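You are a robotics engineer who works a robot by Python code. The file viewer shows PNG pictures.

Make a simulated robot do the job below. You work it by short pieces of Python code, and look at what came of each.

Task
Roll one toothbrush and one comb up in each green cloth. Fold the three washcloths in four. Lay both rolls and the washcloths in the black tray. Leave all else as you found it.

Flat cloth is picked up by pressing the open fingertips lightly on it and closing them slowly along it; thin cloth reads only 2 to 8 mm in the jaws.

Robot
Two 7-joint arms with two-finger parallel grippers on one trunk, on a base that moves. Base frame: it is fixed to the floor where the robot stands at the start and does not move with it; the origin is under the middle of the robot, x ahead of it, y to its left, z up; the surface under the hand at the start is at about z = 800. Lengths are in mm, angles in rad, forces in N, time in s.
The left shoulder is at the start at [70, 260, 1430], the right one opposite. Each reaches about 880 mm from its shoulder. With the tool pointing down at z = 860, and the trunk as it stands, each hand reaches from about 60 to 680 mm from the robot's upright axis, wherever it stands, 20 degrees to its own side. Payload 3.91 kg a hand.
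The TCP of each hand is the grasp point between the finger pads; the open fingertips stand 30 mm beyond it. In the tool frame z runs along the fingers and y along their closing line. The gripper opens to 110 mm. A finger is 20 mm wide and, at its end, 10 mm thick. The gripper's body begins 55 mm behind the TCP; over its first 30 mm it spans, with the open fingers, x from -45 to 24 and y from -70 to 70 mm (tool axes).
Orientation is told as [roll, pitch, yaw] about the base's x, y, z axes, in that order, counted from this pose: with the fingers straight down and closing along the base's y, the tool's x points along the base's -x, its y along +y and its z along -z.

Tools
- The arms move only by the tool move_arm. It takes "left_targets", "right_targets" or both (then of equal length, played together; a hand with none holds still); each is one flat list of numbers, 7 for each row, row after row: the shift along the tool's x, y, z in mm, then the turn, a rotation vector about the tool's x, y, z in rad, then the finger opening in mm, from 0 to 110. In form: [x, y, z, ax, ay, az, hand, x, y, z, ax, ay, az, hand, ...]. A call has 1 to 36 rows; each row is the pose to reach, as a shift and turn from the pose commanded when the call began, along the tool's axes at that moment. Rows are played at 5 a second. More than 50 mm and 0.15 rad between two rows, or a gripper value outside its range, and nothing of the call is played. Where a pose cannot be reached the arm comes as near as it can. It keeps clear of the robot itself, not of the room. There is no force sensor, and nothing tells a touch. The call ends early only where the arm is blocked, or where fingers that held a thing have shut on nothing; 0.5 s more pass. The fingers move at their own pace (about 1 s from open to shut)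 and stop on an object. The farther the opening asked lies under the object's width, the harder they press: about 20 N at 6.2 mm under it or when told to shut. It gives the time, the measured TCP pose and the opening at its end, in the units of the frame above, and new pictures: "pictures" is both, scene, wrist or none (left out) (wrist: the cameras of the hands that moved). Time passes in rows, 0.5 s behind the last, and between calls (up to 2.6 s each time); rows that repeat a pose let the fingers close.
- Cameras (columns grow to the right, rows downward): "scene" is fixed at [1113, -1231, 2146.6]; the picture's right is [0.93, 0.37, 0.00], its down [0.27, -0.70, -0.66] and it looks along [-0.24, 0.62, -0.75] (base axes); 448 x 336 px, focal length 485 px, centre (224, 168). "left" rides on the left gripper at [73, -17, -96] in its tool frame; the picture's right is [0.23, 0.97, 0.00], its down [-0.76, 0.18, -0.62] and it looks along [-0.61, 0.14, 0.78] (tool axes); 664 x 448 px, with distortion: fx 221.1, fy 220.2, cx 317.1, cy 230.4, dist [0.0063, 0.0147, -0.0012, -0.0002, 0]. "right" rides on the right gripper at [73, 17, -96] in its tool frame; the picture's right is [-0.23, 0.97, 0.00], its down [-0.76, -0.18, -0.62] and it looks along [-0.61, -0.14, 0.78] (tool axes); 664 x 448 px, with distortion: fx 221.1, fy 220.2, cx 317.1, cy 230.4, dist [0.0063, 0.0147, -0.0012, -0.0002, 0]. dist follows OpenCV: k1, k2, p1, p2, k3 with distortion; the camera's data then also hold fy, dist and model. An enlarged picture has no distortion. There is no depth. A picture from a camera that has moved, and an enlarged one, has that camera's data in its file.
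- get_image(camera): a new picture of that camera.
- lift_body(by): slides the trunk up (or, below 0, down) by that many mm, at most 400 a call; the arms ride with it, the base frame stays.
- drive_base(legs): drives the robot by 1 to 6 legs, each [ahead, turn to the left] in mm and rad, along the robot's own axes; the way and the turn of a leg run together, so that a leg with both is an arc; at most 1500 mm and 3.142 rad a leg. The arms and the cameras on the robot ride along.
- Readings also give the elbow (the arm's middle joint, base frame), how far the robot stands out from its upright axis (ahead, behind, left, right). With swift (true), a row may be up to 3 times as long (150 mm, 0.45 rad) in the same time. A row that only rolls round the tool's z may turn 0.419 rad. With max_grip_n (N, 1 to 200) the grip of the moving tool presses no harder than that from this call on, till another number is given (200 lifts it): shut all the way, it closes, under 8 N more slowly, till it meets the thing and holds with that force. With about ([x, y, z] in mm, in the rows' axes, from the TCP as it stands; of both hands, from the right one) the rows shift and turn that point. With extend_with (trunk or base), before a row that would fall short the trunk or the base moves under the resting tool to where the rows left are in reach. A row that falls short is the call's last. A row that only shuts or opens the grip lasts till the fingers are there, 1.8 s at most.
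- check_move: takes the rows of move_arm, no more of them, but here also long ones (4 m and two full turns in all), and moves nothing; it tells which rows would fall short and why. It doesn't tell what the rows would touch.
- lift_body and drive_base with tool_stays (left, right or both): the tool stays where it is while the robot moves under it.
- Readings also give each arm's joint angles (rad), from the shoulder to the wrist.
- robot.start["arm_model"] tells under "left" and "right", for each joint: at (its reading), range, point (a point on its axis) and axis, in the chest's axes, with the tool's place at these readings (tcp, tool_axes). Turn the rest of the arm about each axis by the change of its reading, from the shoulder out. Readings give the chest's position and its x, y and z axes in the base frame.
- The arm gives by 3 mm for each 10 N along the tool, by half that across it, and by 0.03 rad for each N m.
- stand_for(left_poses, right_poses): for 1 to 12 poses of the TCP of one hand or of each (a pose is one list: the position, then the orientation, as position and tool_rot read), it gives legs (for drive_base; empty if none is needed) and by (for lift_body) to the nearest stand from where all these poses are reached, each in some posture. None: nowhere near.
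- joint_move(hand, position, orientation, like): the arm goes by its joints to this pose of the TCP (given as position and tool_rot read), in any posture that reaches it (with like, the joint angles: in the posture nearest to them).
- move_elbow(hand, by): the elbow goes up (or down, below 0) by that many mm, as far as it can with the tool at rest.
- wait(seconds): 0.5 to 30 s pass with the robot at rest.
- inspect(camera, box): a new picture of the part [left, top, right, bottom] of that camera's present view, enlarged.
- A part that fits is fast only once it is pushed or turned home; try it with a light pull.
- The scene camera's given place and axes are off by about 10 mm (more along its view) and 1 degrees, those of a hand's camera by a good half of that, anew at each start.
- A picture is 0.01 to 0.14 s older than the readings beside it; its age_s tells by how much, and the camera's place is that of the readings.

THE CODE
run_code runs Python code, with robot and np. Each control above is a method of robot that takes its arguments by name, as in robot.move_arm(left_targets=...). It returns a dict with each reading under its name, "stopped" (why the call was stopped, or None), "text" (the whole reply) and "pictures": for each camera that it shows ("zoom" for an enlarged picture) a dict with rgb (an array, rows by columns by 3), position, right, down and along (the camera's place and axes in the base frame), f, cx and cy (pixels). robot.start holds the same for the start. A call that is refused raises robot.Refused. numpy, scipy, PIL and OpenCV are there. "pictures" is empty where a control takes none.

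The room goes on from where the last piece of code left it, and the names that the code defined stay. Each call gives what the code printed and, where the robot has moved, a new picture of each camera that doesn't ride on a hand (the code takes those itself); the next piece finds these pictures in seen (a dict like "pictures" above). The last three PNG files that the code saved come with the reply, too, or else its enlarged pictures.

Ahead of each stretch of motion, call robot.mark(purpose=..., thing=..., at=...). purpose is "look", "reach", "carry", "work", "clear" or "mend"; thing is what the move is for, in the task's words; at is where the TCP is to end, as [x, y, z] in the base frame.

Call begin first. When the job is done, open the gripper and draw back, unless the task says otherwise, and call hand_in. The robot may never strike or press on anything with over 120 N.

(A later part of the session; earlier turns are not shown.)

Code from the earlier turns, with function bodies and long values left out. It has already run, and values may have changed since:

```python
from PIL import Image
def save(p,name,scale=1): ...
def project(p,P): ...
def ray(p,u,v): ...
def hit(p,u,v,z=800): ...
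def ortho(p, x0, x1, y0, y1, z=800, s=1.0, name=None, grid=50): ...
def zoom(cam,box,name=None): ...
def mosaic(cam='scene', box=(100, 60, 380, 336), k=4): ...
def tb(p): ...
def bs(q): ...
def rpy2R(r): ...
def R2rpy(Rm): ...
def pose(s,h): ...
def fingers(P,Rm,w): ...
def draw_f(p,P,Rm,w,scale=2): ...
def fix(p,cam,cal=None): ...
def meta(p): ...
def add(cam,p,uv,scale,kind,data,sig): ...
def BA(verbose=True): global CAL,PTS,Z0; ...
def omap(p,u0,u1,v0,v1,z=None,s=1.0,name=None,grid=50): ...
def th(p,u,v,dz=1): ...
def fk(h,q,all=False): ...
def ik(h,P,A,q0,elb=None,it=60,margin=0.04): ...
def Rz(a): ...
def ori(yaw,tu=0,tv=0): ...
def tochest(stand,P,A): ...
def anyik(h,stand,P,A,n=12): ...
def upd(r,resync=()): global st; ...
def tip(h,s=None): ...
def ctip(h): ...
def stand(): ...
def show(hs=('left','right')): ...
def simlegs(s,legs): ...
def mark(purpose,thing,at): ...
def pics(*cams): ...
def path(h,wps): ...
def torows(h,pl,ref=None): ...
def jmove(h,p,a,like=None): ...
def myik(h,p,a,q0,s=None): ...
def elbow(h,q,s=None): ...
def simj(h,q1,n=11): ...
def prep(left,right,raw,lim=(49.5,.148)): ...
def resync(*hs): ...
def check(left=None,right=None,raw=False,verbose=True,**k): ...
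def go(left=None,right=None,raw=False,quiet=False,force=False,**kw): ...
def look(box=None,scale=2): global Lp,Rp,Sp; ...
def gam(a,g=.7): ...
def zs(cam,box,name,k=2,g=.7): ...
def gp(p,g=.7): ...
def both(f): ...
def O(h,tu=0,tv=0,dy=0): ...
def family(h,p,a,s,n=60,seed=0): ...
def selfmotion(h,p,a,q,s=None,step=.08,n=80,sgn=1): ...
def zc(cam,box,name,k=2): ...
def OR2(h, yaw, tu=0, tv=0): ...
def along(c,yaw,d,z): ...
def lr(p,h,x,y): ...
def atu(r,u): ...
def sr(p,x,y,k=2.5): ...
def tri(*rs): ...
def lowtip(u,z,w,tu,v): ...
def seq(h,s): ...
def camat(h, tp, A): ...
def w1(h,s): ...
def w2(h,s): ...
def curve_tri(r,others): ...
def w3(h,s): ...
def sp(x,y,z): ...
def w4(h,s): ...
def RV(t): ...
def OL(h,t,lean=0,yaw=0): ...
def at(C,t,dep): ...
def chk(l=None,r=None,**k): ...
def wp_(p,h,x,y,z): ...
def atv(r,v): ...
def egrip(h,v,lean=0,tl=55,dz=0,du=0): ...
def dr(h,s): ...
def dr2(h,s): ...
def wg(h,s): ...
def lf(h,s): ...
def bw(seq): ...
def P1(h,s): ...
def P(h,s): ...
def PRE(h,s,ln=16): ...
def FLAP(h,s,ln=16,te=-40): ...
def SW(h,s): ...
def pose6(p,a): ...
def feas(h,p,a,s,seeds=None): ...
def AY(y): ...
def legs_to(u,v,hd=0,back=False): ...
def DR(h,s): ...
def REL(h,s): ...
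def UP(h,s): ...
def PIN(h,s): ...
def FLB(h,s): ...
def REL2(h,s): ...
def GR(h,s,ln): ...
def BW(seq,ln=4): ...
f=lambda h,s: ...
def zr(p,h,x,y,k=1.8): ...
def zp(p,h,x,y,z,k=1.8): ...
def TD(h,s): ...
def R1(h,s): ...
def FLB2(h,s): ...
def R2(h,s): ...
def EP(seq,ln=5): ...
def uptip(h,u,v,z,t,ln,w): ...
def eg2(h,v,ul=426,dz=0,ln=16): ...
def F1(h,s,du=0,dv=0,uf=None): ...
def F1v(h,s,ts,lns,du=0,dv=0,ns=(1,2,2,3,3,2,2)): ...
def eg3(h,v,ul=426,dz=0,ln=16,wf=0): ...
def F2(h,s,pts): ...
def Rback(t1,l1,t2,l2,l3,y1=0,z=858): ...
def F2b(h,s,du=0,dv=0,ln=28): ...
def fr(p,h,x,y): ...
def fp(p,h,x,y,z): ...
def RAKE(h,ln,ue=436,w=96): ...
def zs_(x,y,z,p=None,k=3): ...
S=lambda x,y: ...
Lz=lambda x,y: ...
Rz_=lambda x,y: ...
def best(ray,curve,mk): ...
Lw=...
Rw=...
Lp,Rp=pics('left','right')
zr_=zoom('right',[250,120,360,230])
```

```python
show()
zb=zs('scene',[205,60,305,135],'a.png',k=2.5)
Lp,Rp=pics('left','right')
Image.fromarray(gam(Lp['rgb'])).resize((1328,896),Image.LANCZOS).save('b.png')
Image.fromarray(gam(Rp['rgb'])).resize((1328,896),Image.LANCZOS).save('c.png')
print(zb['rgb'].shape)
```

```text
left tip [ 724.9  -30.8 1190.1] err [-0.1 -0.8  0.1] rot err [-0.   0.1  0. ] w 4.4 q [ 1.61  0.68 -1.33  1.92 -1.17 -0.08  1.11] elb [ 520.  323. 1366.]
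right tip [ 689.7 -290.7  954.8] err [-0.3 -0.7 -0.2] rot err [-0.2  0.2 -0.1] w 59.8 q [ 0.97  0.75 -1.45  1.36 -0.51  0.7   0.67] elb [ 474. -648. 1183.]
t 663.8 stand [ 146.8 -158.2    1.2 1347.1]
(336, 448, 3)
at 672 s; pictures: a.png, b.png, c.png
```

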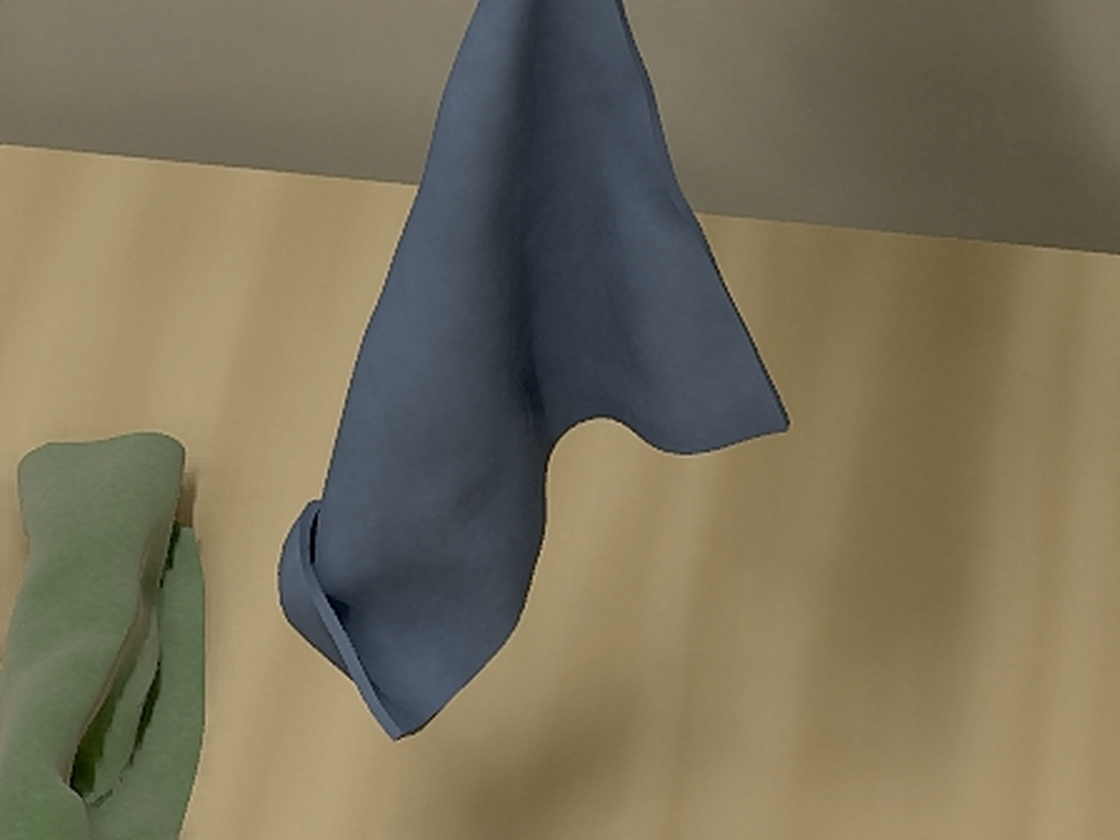

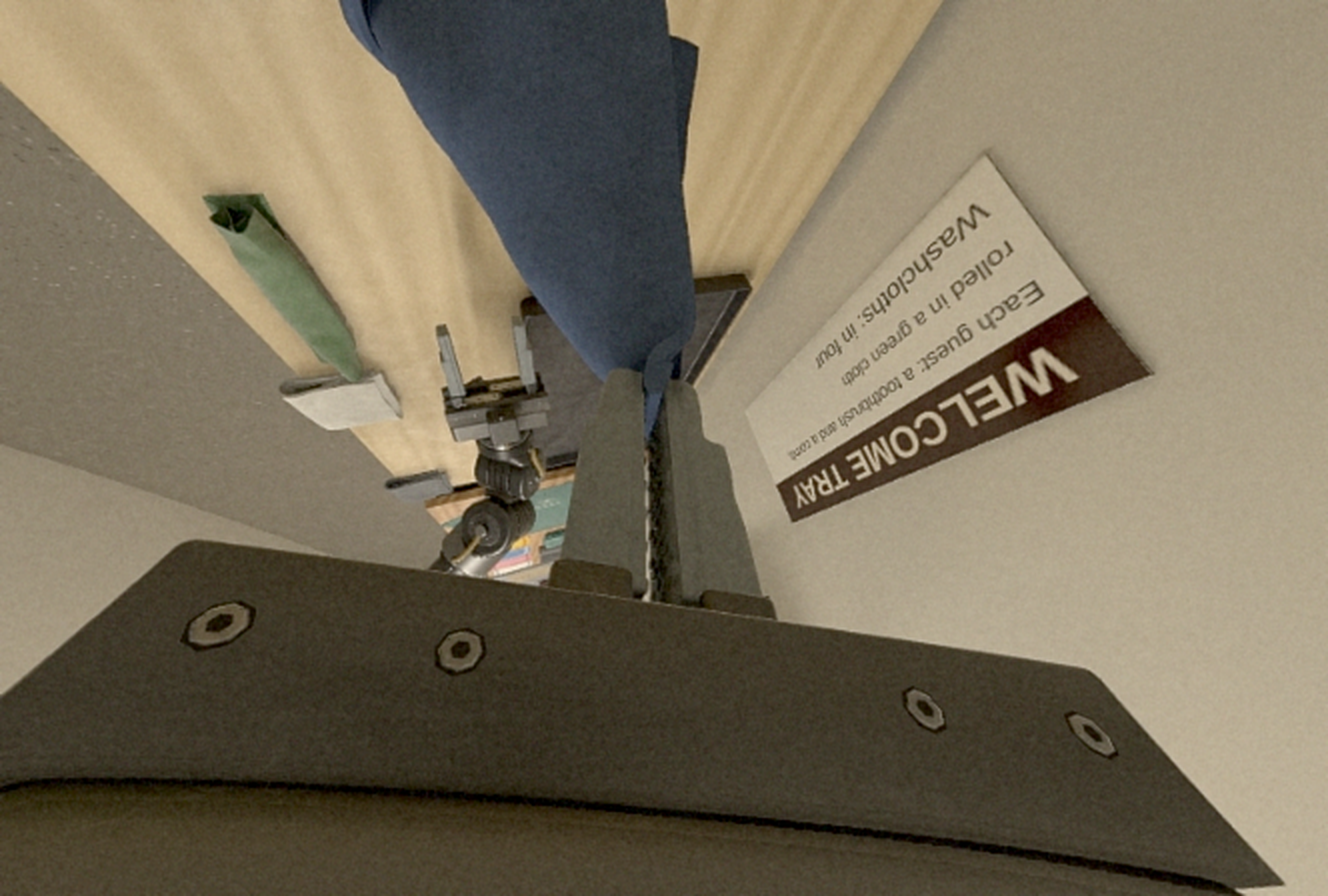

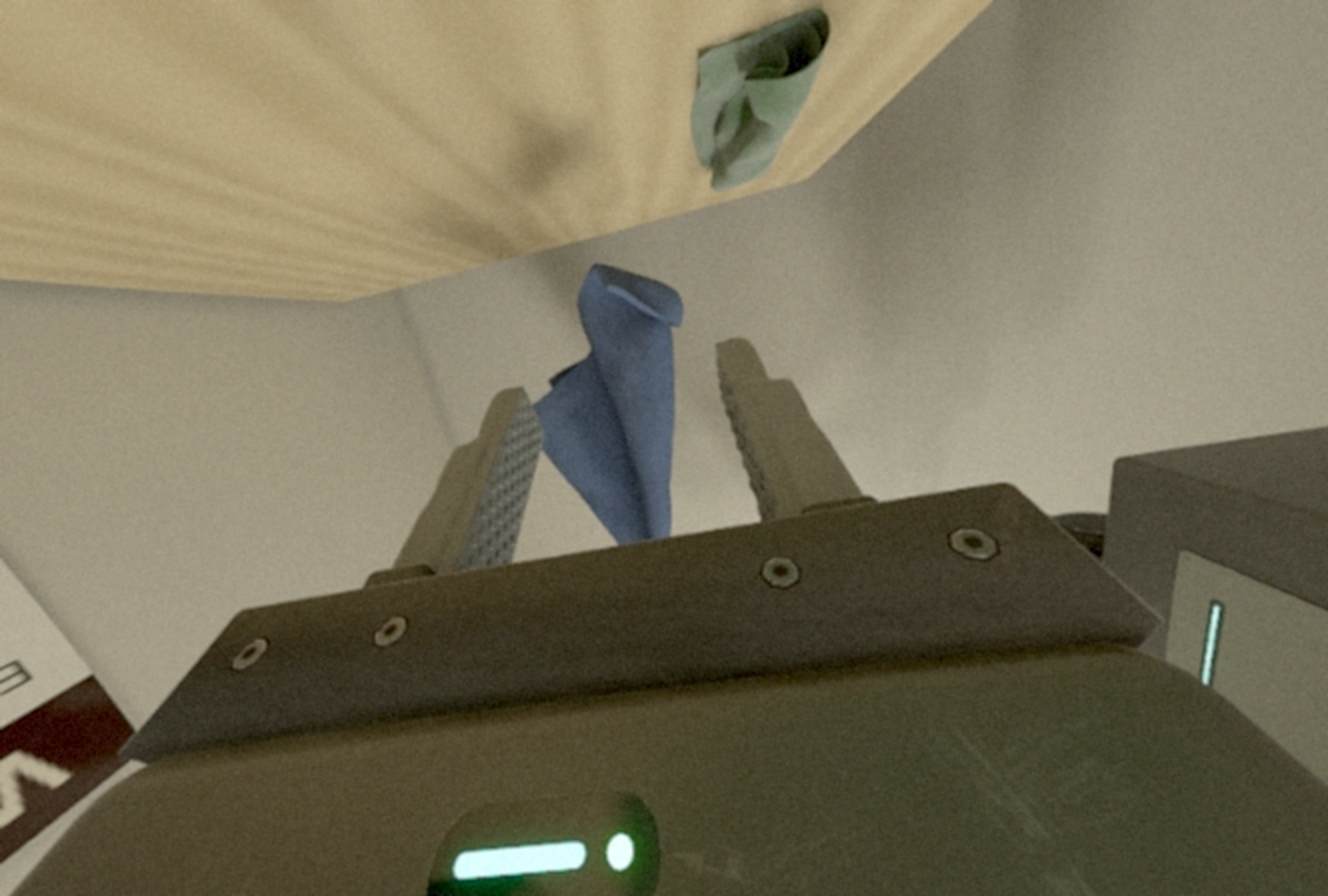

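```python
C4=tri(zr(zb,'scene',790,428,2.5),fr(Lp,'left',698,46),fr(Rp,'right',533,407)); print(C4)
print(tri(zr(zb,'scene',790,428,2.5),fr(Lp,'left',698,46)),tri(zr(zb,'scene',790,428,2.5),fr(Rp,'right',533,407)),tri(fr(Lp,'left',698,46),fr(Rp,'right',533,407)))
zl=zs('left',[280,0,390,75],'a.png',k=2)
zr_=zs('right',[240,120,380,280],'b.png',k=2)
print(zl['rgb'].shape,zr_['rgb'].shape)
```

```text
(array([817.4, -40.3, 989.2]), [6.5, 6.2, 11.4])
(array([823.4, -44.5, 990.1]), [0.3, 0.3]) (array([816.4, -32.6, 984.9]), [8.1, 8.1]) (array([813.3, -38.5, 991.7]), [8.3, 8.3])
(447, 664, 3) (447, 664, 3)
at 672 s; pictures: a.png, b.png
```

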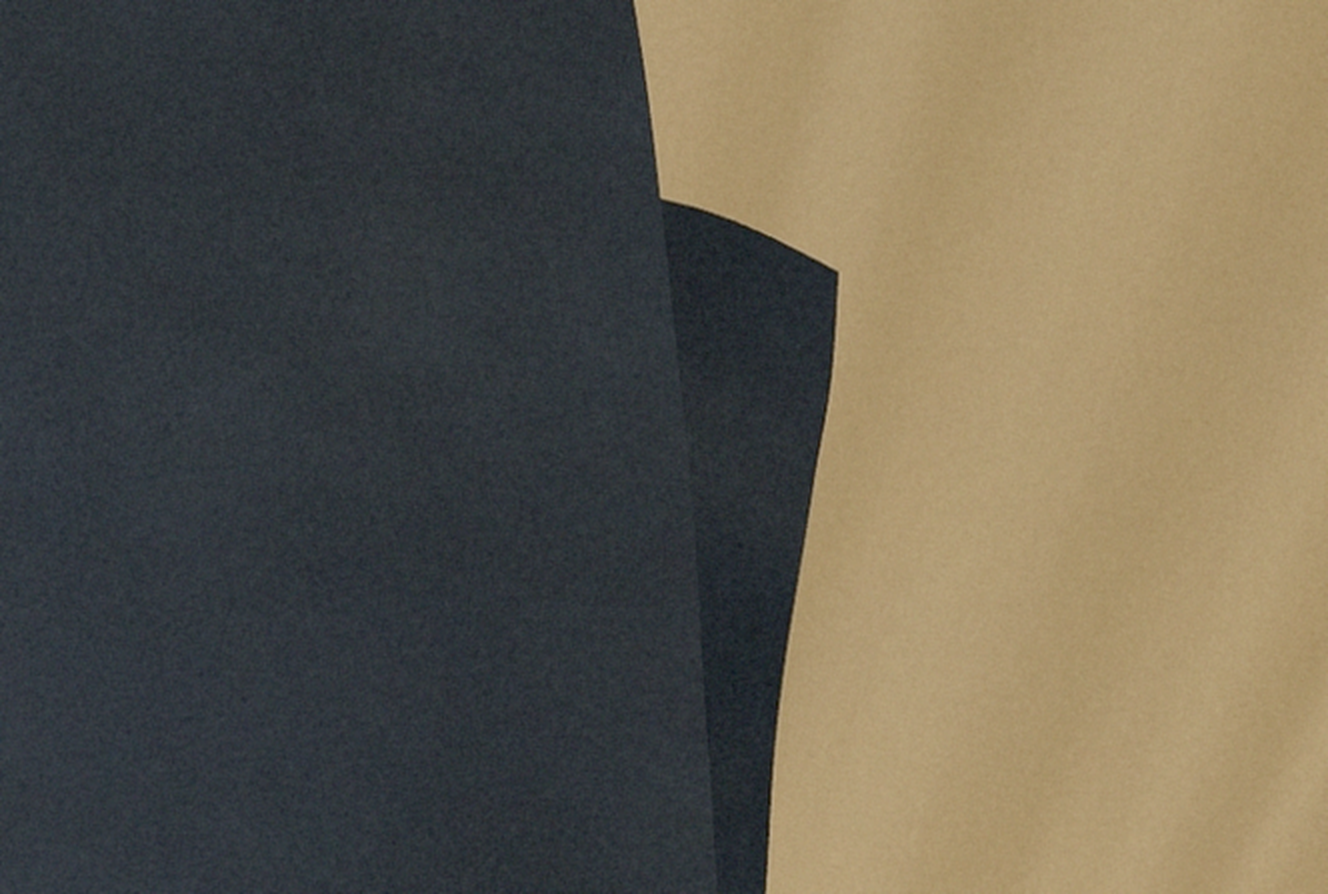

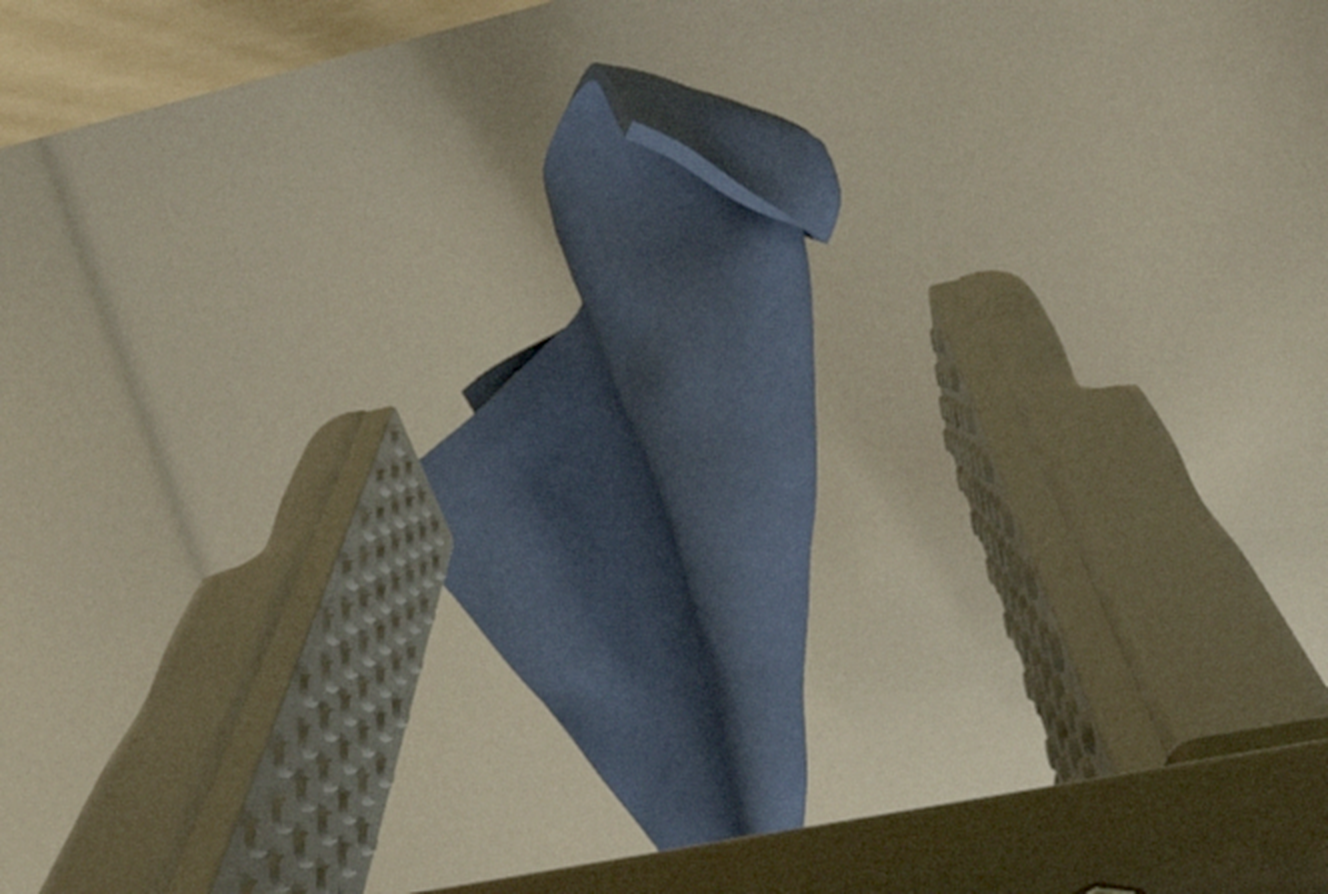

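```python
print({h:[j['range'] for j in robot.start['arm_model'][h]['joints']] if 'joints' in robot.start['arm_model'][h] else list(robot.start['arm_model'][h].keys()) for h in ('left','right')})
S=stand()
for yl in (-45,-60,-75,-90):
    for (u,v) in ((725,-30),(650,-30),(600,-30)):
        for (t,ln) in ((25,30),(35,10)):
            ok,txt=chk([((u,v,1200),OL('left',t,ln,yl),0,14)],None)
            print(yl,u,v,t,ln,ok,txt[:110].replace('\n',' '))
```

```text
{'left': ['at', 'range', 'point', 'axis', 'slides', 'tcp', 'tool_axes'], 'right': ['at', 'range', 'point', 'axis', 'slides', 'tcp', 'tool_axes']}
-45 725 -30 25 30 True 14 rows: every row is in reach
-45 725 -30 35 10 True 14 rows: every row is in reach
-45 650 -30 25 30 True 14 rows: every row is in reach
-45 650 -30 35 10 True 14 rows: every row is in reach
-45 600 -30 25 30 True 14 rows: every row is in reach
-45 600 -30 35 10 True 14 rows: every row is in reach
-60 725 -30 25 30 True 14 rows: every row is in reach
-60 725 -30 35 10 True 14 rows: every row is in reach
-60 650 -30 25 30 True 14 rows: every row is in reach
-60 650 -30 35 10 True 14 rows: every row is in reach
-60 600 -30 25 30 True 14 rows: every row is in reach
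-60 600 -30 35 10 True 14 rows: every row is in reach
-75 725 -30 25 30 True 14 rows: every row is in reach
-75 725 -30 35 10 True 14 rows: every row is in reach
-75 650 -30 25 30 True 14 rows: every row is in reach
-75 650 -30 35 10 True 14 rows: every row is in reach
-75 600 -30 25 30 True 14 rows: every row is in reach
-75 600 -30 35 10 True 14 rows: every row is in reach
-90 725 -30 25 30 True 14 rows: every row is in reach
-90 725 -30 35 10 True 14 rows: every row is in reach
-90 650 -30 25 30 True 14 rows: every row is in reach
-90 650 -30 35 10 True 14 rows: every row is in reach
-90 600 -30 25 30 True 14 rows: every row is in reach
-90 600 -30 35 10 True 14 rows: every row is in reach
at 672 s; pictures: scene
```

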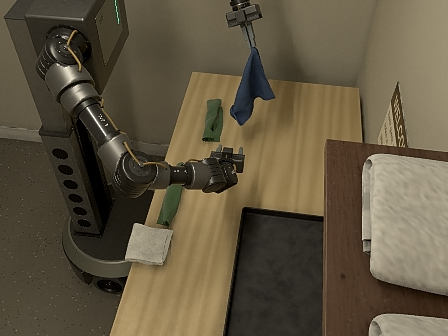

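```python
mark('reach','blue washcloth',(702,-122,1005))
go([((710,-30,1200),OL('left',25,30,-40),0,8),((700,-30,1205),OL('left',25,30,-80),0,9),((700,-30,1205),OL('left',25,30,-82),0,3)],
   [((693,-270,970),OL('right',0,73),56,8),((700,-205,1002),OL('right',0,79),46,9),((700,-195,1005),OL('right',0,80),46,3)])
zb=zs('scene',[195,60,295,135],'a.png',k=2.5)
Lp,Rp=pics('left','right')
Image.fromarray(gam(Lp['rgb'])).resize((1328,896),Image.LANCZOS).save('b.png')
Image.fromarray(gam(Rp['rgb'])).resize((1328,896),Image.LANCZOS).save('c.png')
```

```text
left tip [ 700.8  -30.9 1204.9] err [ 0.8 -0.9 -0.1] rot err [0. 0. 0.] w 4.4 q [ 1.98  0.18 -2.22  1.06 -1.2   1.3  -0.67] elb [ 563.  154. 1479.]
right tip [ 700.5 -195.3 1005.3] err [ 0.5 -0.3  0.3] rot err [-0.  -0.2  0.1] w 47.6 q [ 0.94  0.62 -1.36  1.39 -0.4   0.66  0.78] elb [ 493. -606. 1159.]
t 676.6 stand [ 146.8 -158.1    1.2 1345.7]
wall s 16.6
at 678 s; pictures: scene, a.png, b.png, c.png
```

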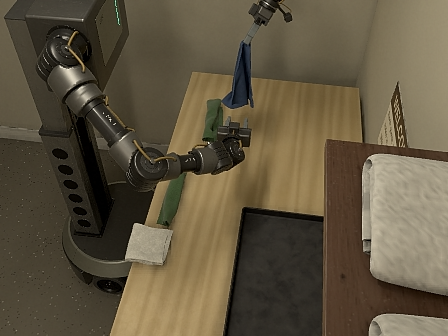

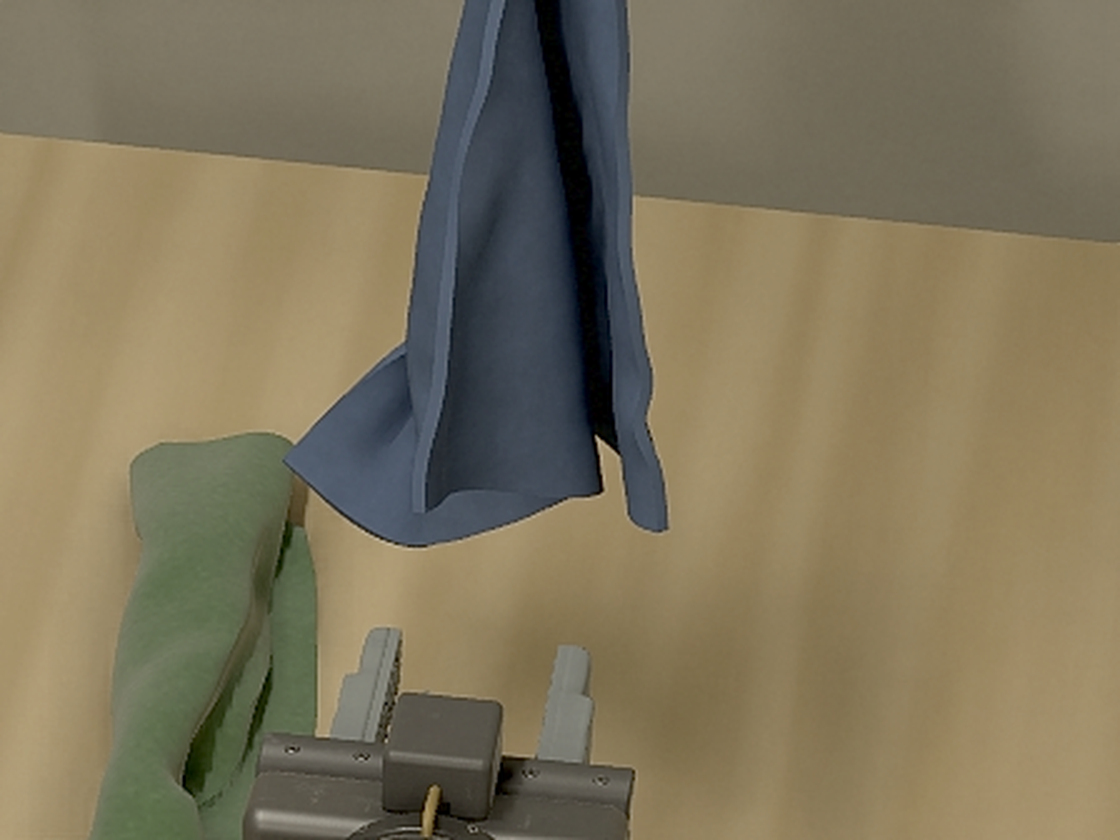

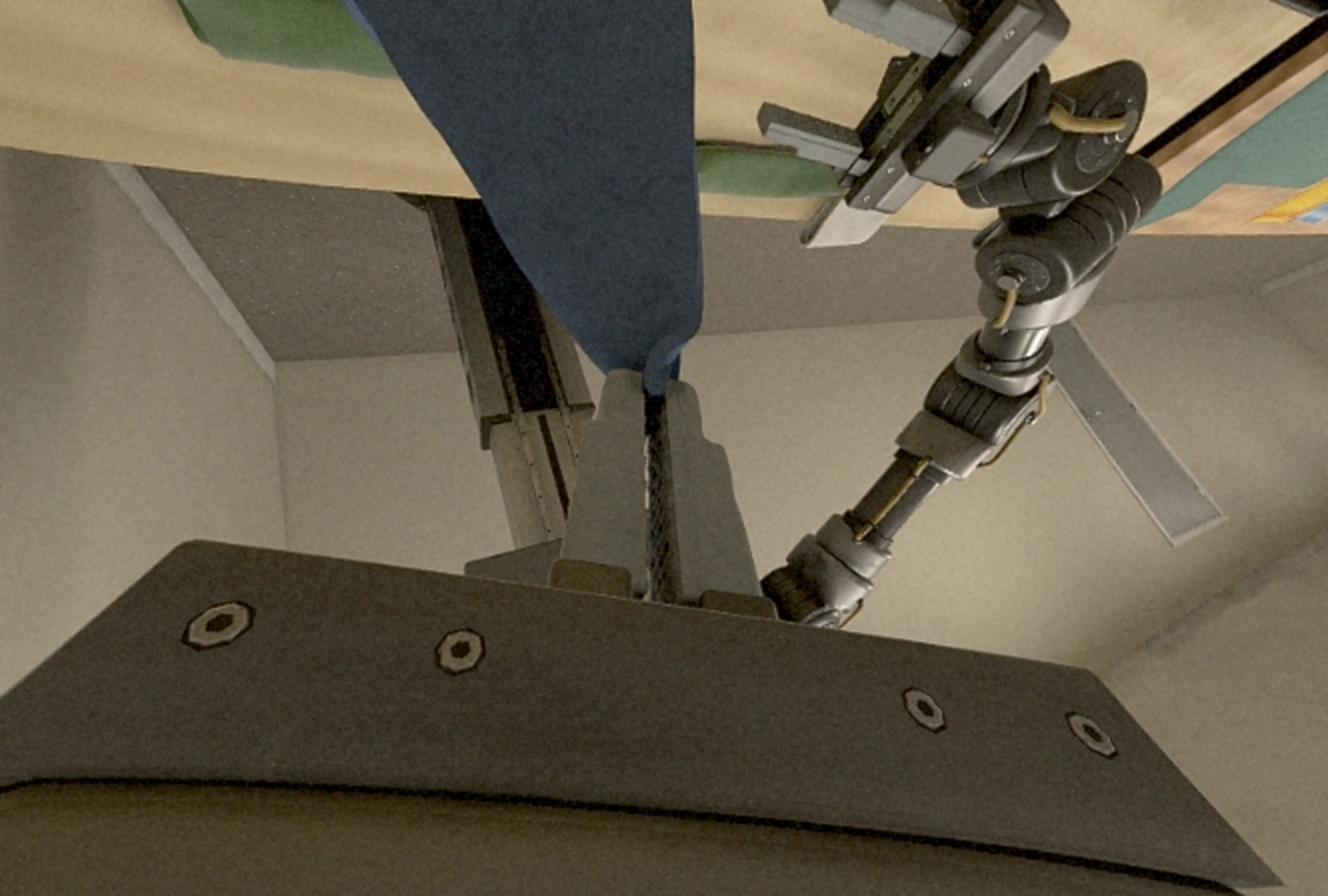

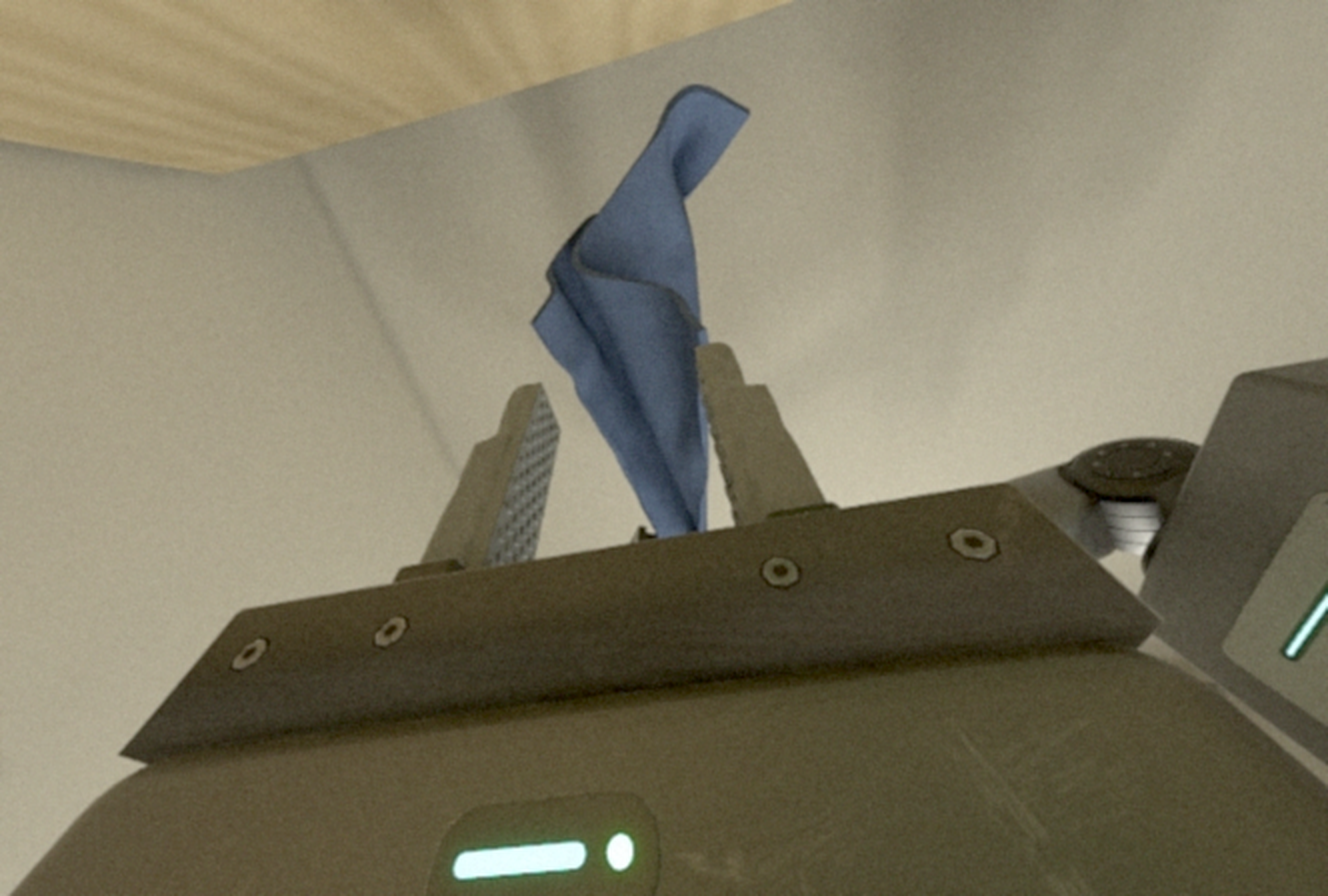

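```python
zb=zs('scene',[205,65,275,117],'a.png',k=2.5)
zr_=zs('right',[240,30,400,280],'b.png',k=2)
Lp,Rp=pics('left','right')
Image.fromarray(gam(Rp['rgb'])).resize((1328,896),Image.LANCZOS).save('c.png')
```

```text
at 678 s; pictures: a.png, b.png, c.png
```

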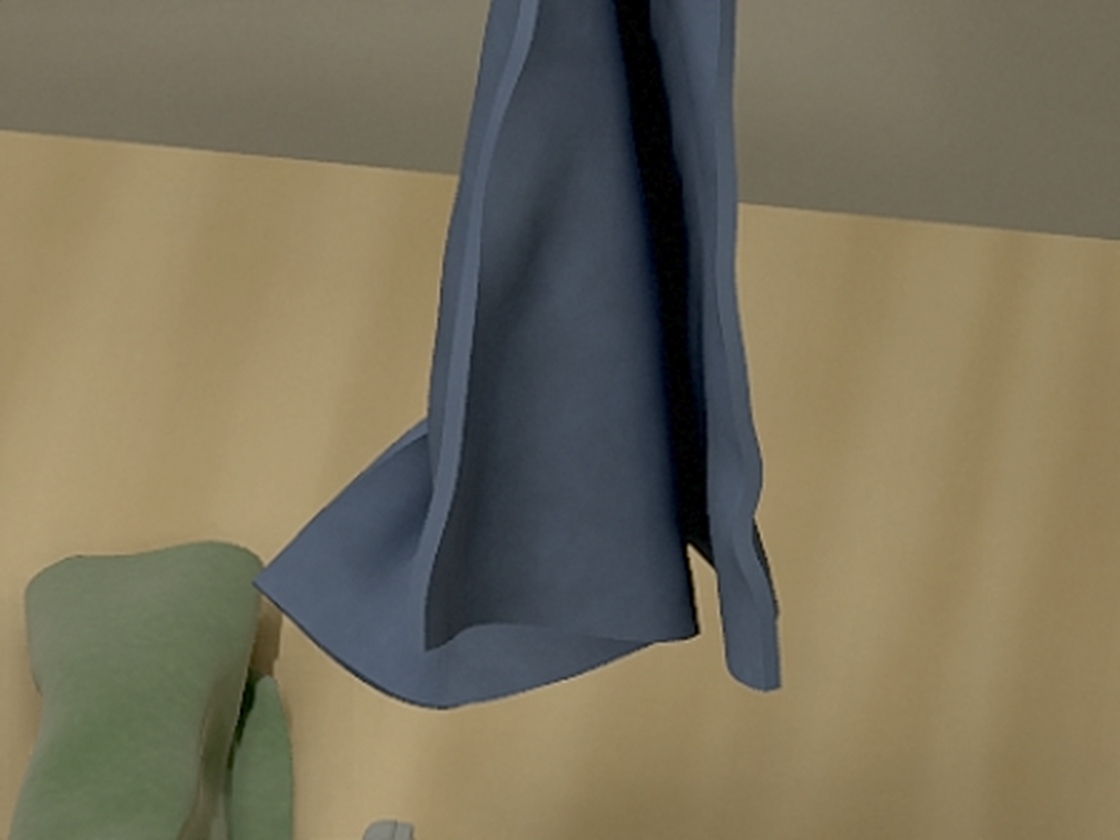

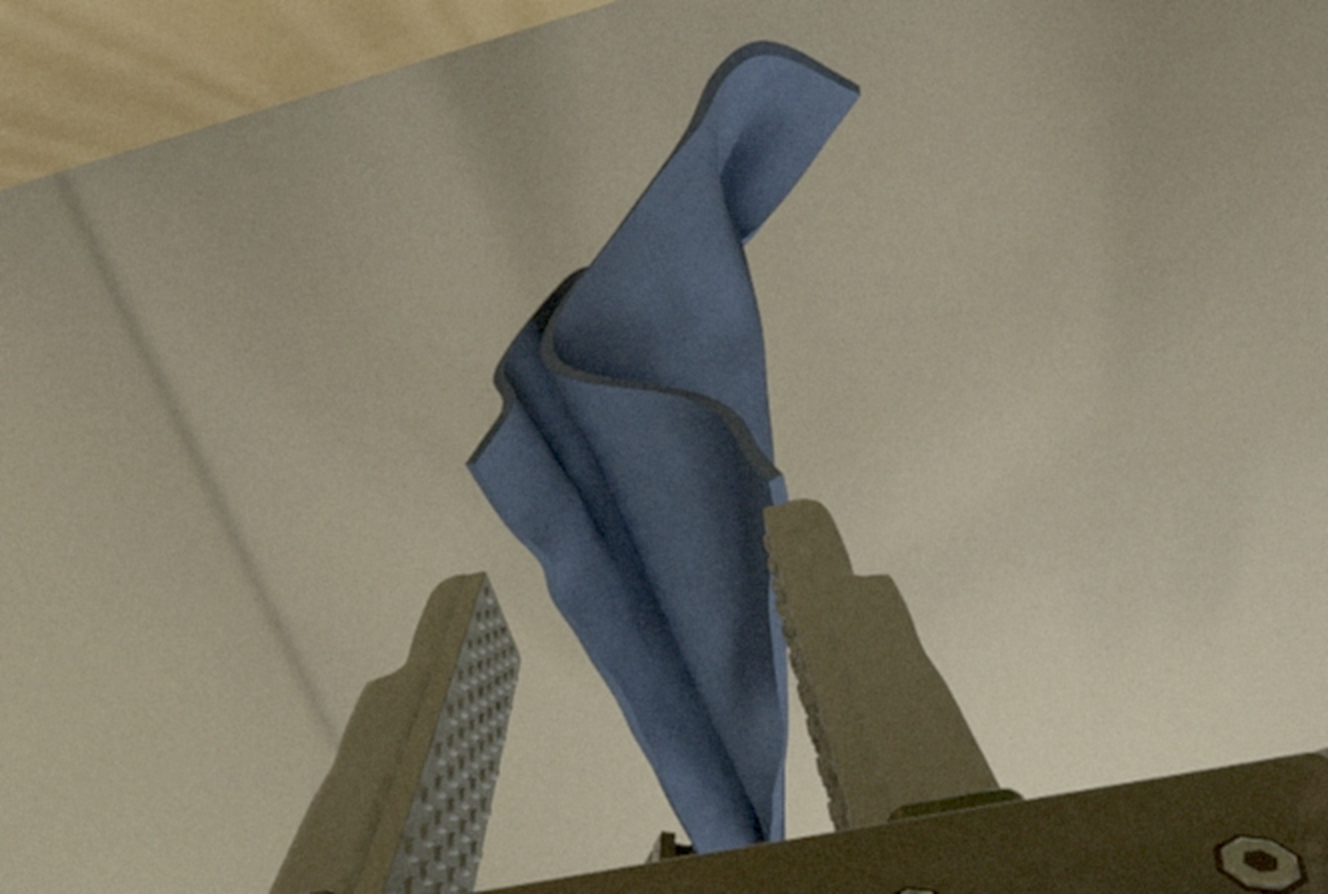

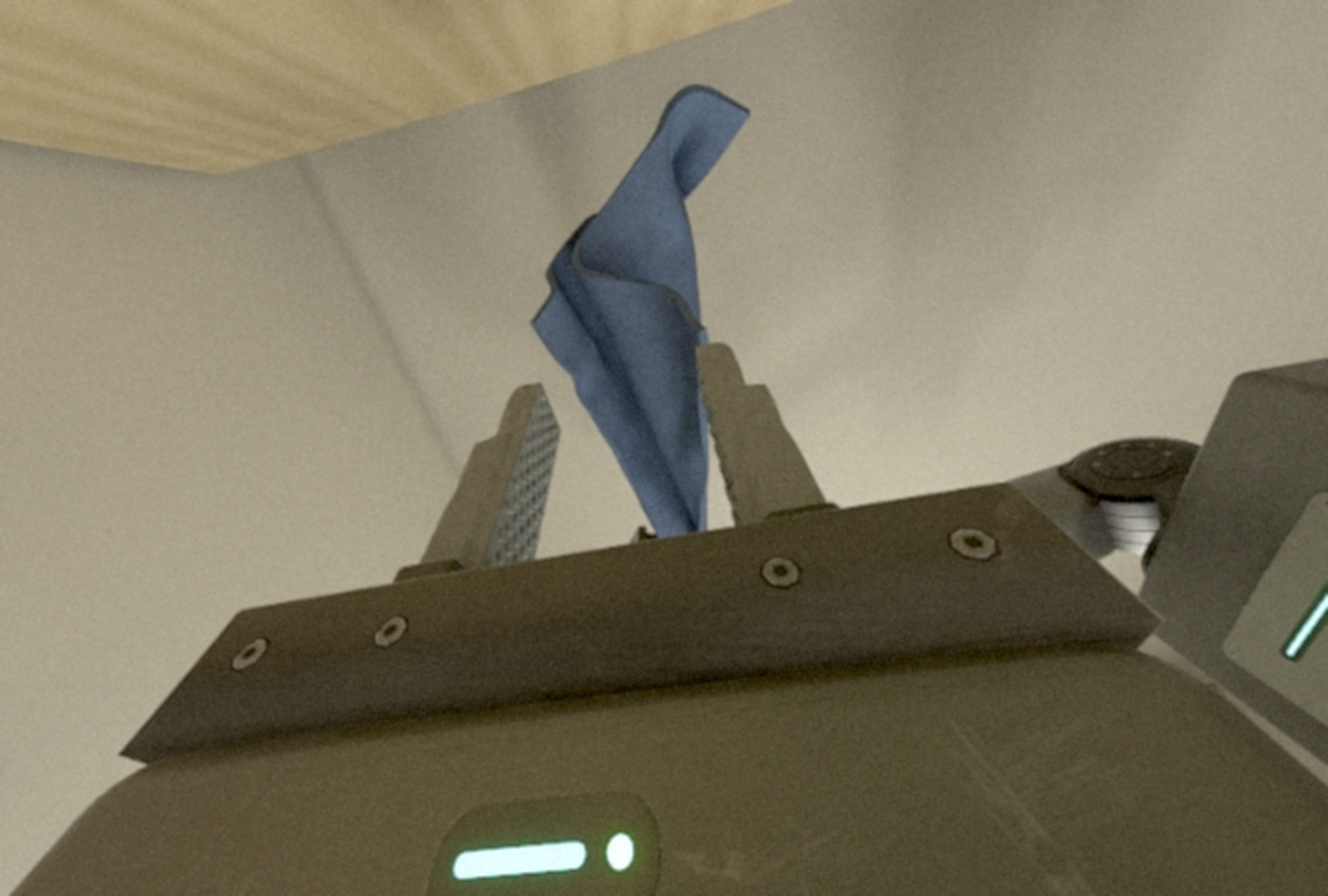

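```python
for n,a,b in (('C4',(427,650),(773,477)),('C2',(778,688),(472,465)),('C3',(255,582),(859,92)),('bend',(470,624),(715,403)),('fold',(695,634),(548,345))):
    print(n,tri(zr(zb,'scene',*a,2.5),zr(zr_,'right',*b,2)))
# fingertip check
print('tip in scene',zr(zb,'scene',392,822,2.5))
o,d=zr(zb,'scene',400,823,2.5); print(o+d*(1015-o[2])/d[2])
```

```text
C4 (array([ 669.7, -128.2, 1006.8]), [1.1, 1.1])
C2 (array([ 747.6, -108.7,  989.9]), [1.4, 1.4])
C3 (array([614.7,  -9.8, 920.3]), [0.0, 0.0])
bend (array([677.9, -99.1, 990.6]), [0.8, 0.8])
fold (array([725.2, -66.8, 967.1]), [1.2, 1.2])
tip in scene (array([  822.2 , -1449.23,  2150.64]), array([-0.09,  0.74, -0.67]))
[ 673.59 -195.35 1015.  ]
at 678 s; pictures: none, as the robot has not moved
```

```python
A=OL('right',0,88,-14)
mark('reach','blue washcloth',(676,-103,1010))
go(None,[((668,-152,1010),OL('right',0,86,-11),34,4),((676,-103,1010),A,30,4),((676,-103,1010),A,14,2),((676,-103,1010),A,0,2),((676,-103,1010),A,0,2)],max_grip_n=16)
zb=zs('scene',[205,65,275,117],'a.png',k=2.5)
zr_=zs('right',[200,30,440,280],'b.png',k=2)
```

```text
right tip [ 676.4 -103.7 1009.3] err [ 0.4 -0.7 -0.7] rot err [-0.1 -0.1 -0.1] w 3.1 q [ 0.7   0.51 -1.26  1.59 -0.12  0.28  0.78] elb [ 456. -569. 1088.]
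t 681.6 stand [ 146.8 -158.2    1.2 1345.4]
wall s 12.1
at 682 s; pictures: scene, a.png, b.png
```

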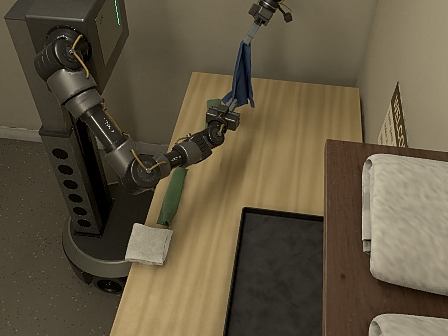

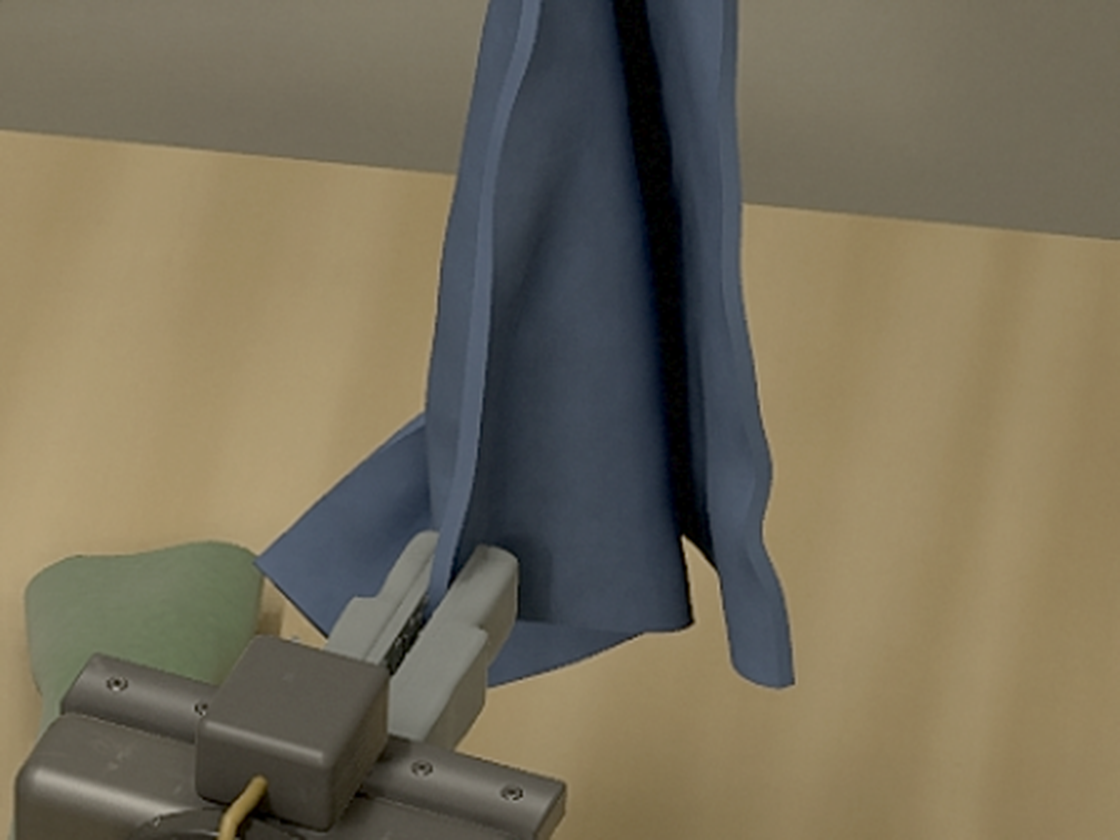

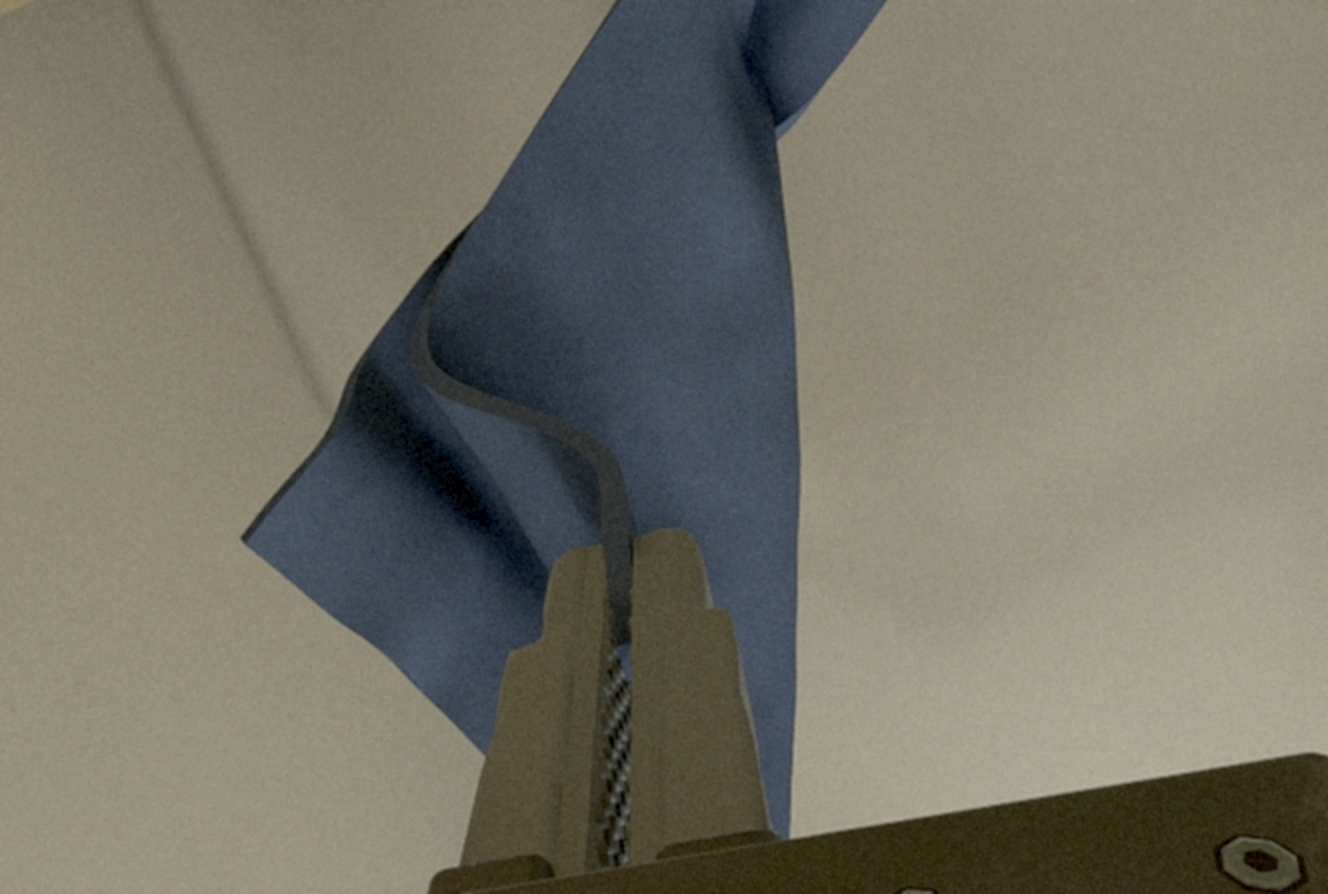

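```python
L=[];R=[]
for s,n in ((.25,4),(.5,4),(.75,4),(1,5)):
    a=np.radians(69.5*(1-s)); d=np.array([24*(1-s),208*np.cos(a)+4*s,208*np.sin(a)])
    m=np.array([688,-66.5,1107.5])*(1-s)+np.array([690,-158,1125])*s+np.array([0,0,28*np.sin(np.pi*s)])
    L.append((m+d/2,OL('left',25-15*s,30,-82*(1-s)),0,n)); R.append((m-d/2,OL('right',10*s,88-58*s,-14*(1-s)),0,n))
print(chk(L,R))
mark('carry','blue washcloth',R[-1][0])
go(L,R)
zb=zs('scene',[170,50,320,200],'a.png',k=2.5)
Lp,Rp=pics('left','right')
Image.fromarray(gam(Lp['rgb'])).resize((1328,896),Image.LANCZOS).save('b.png')
Image.fromarray(gam(Rp['rgb'])).resize((1328,896),Image.LANCZOS).save('c.png')
```

```text
(True, '17 rows: every row is in reach')
left tip [ 689.7  -53.1 1125.1] err [-0.3 -1.1  0.1] rot err [-0.3  0.   0.1] w 4.4 q [ 1.63  0.62 -1.55  1.87 -1.06  0.08  1.23] elb [ 533.  303. 1366.]
right tip [ 690.1 -265.1 1125. ] err [ 0.1 -1.1 -0. ] rot err [-0.1  0.2 -0.2] w 3.1 q [ 1.55  0.67 -1.41  1.91 -1.17  0.04  1.23] elb [ 542. -620. 1344.]
t 686.0 stand [ 146.6 -158.2    1.2 1345.4]
wall s 14.4
at 688 s; pictures: scene, a.png, b.png, c.png
```

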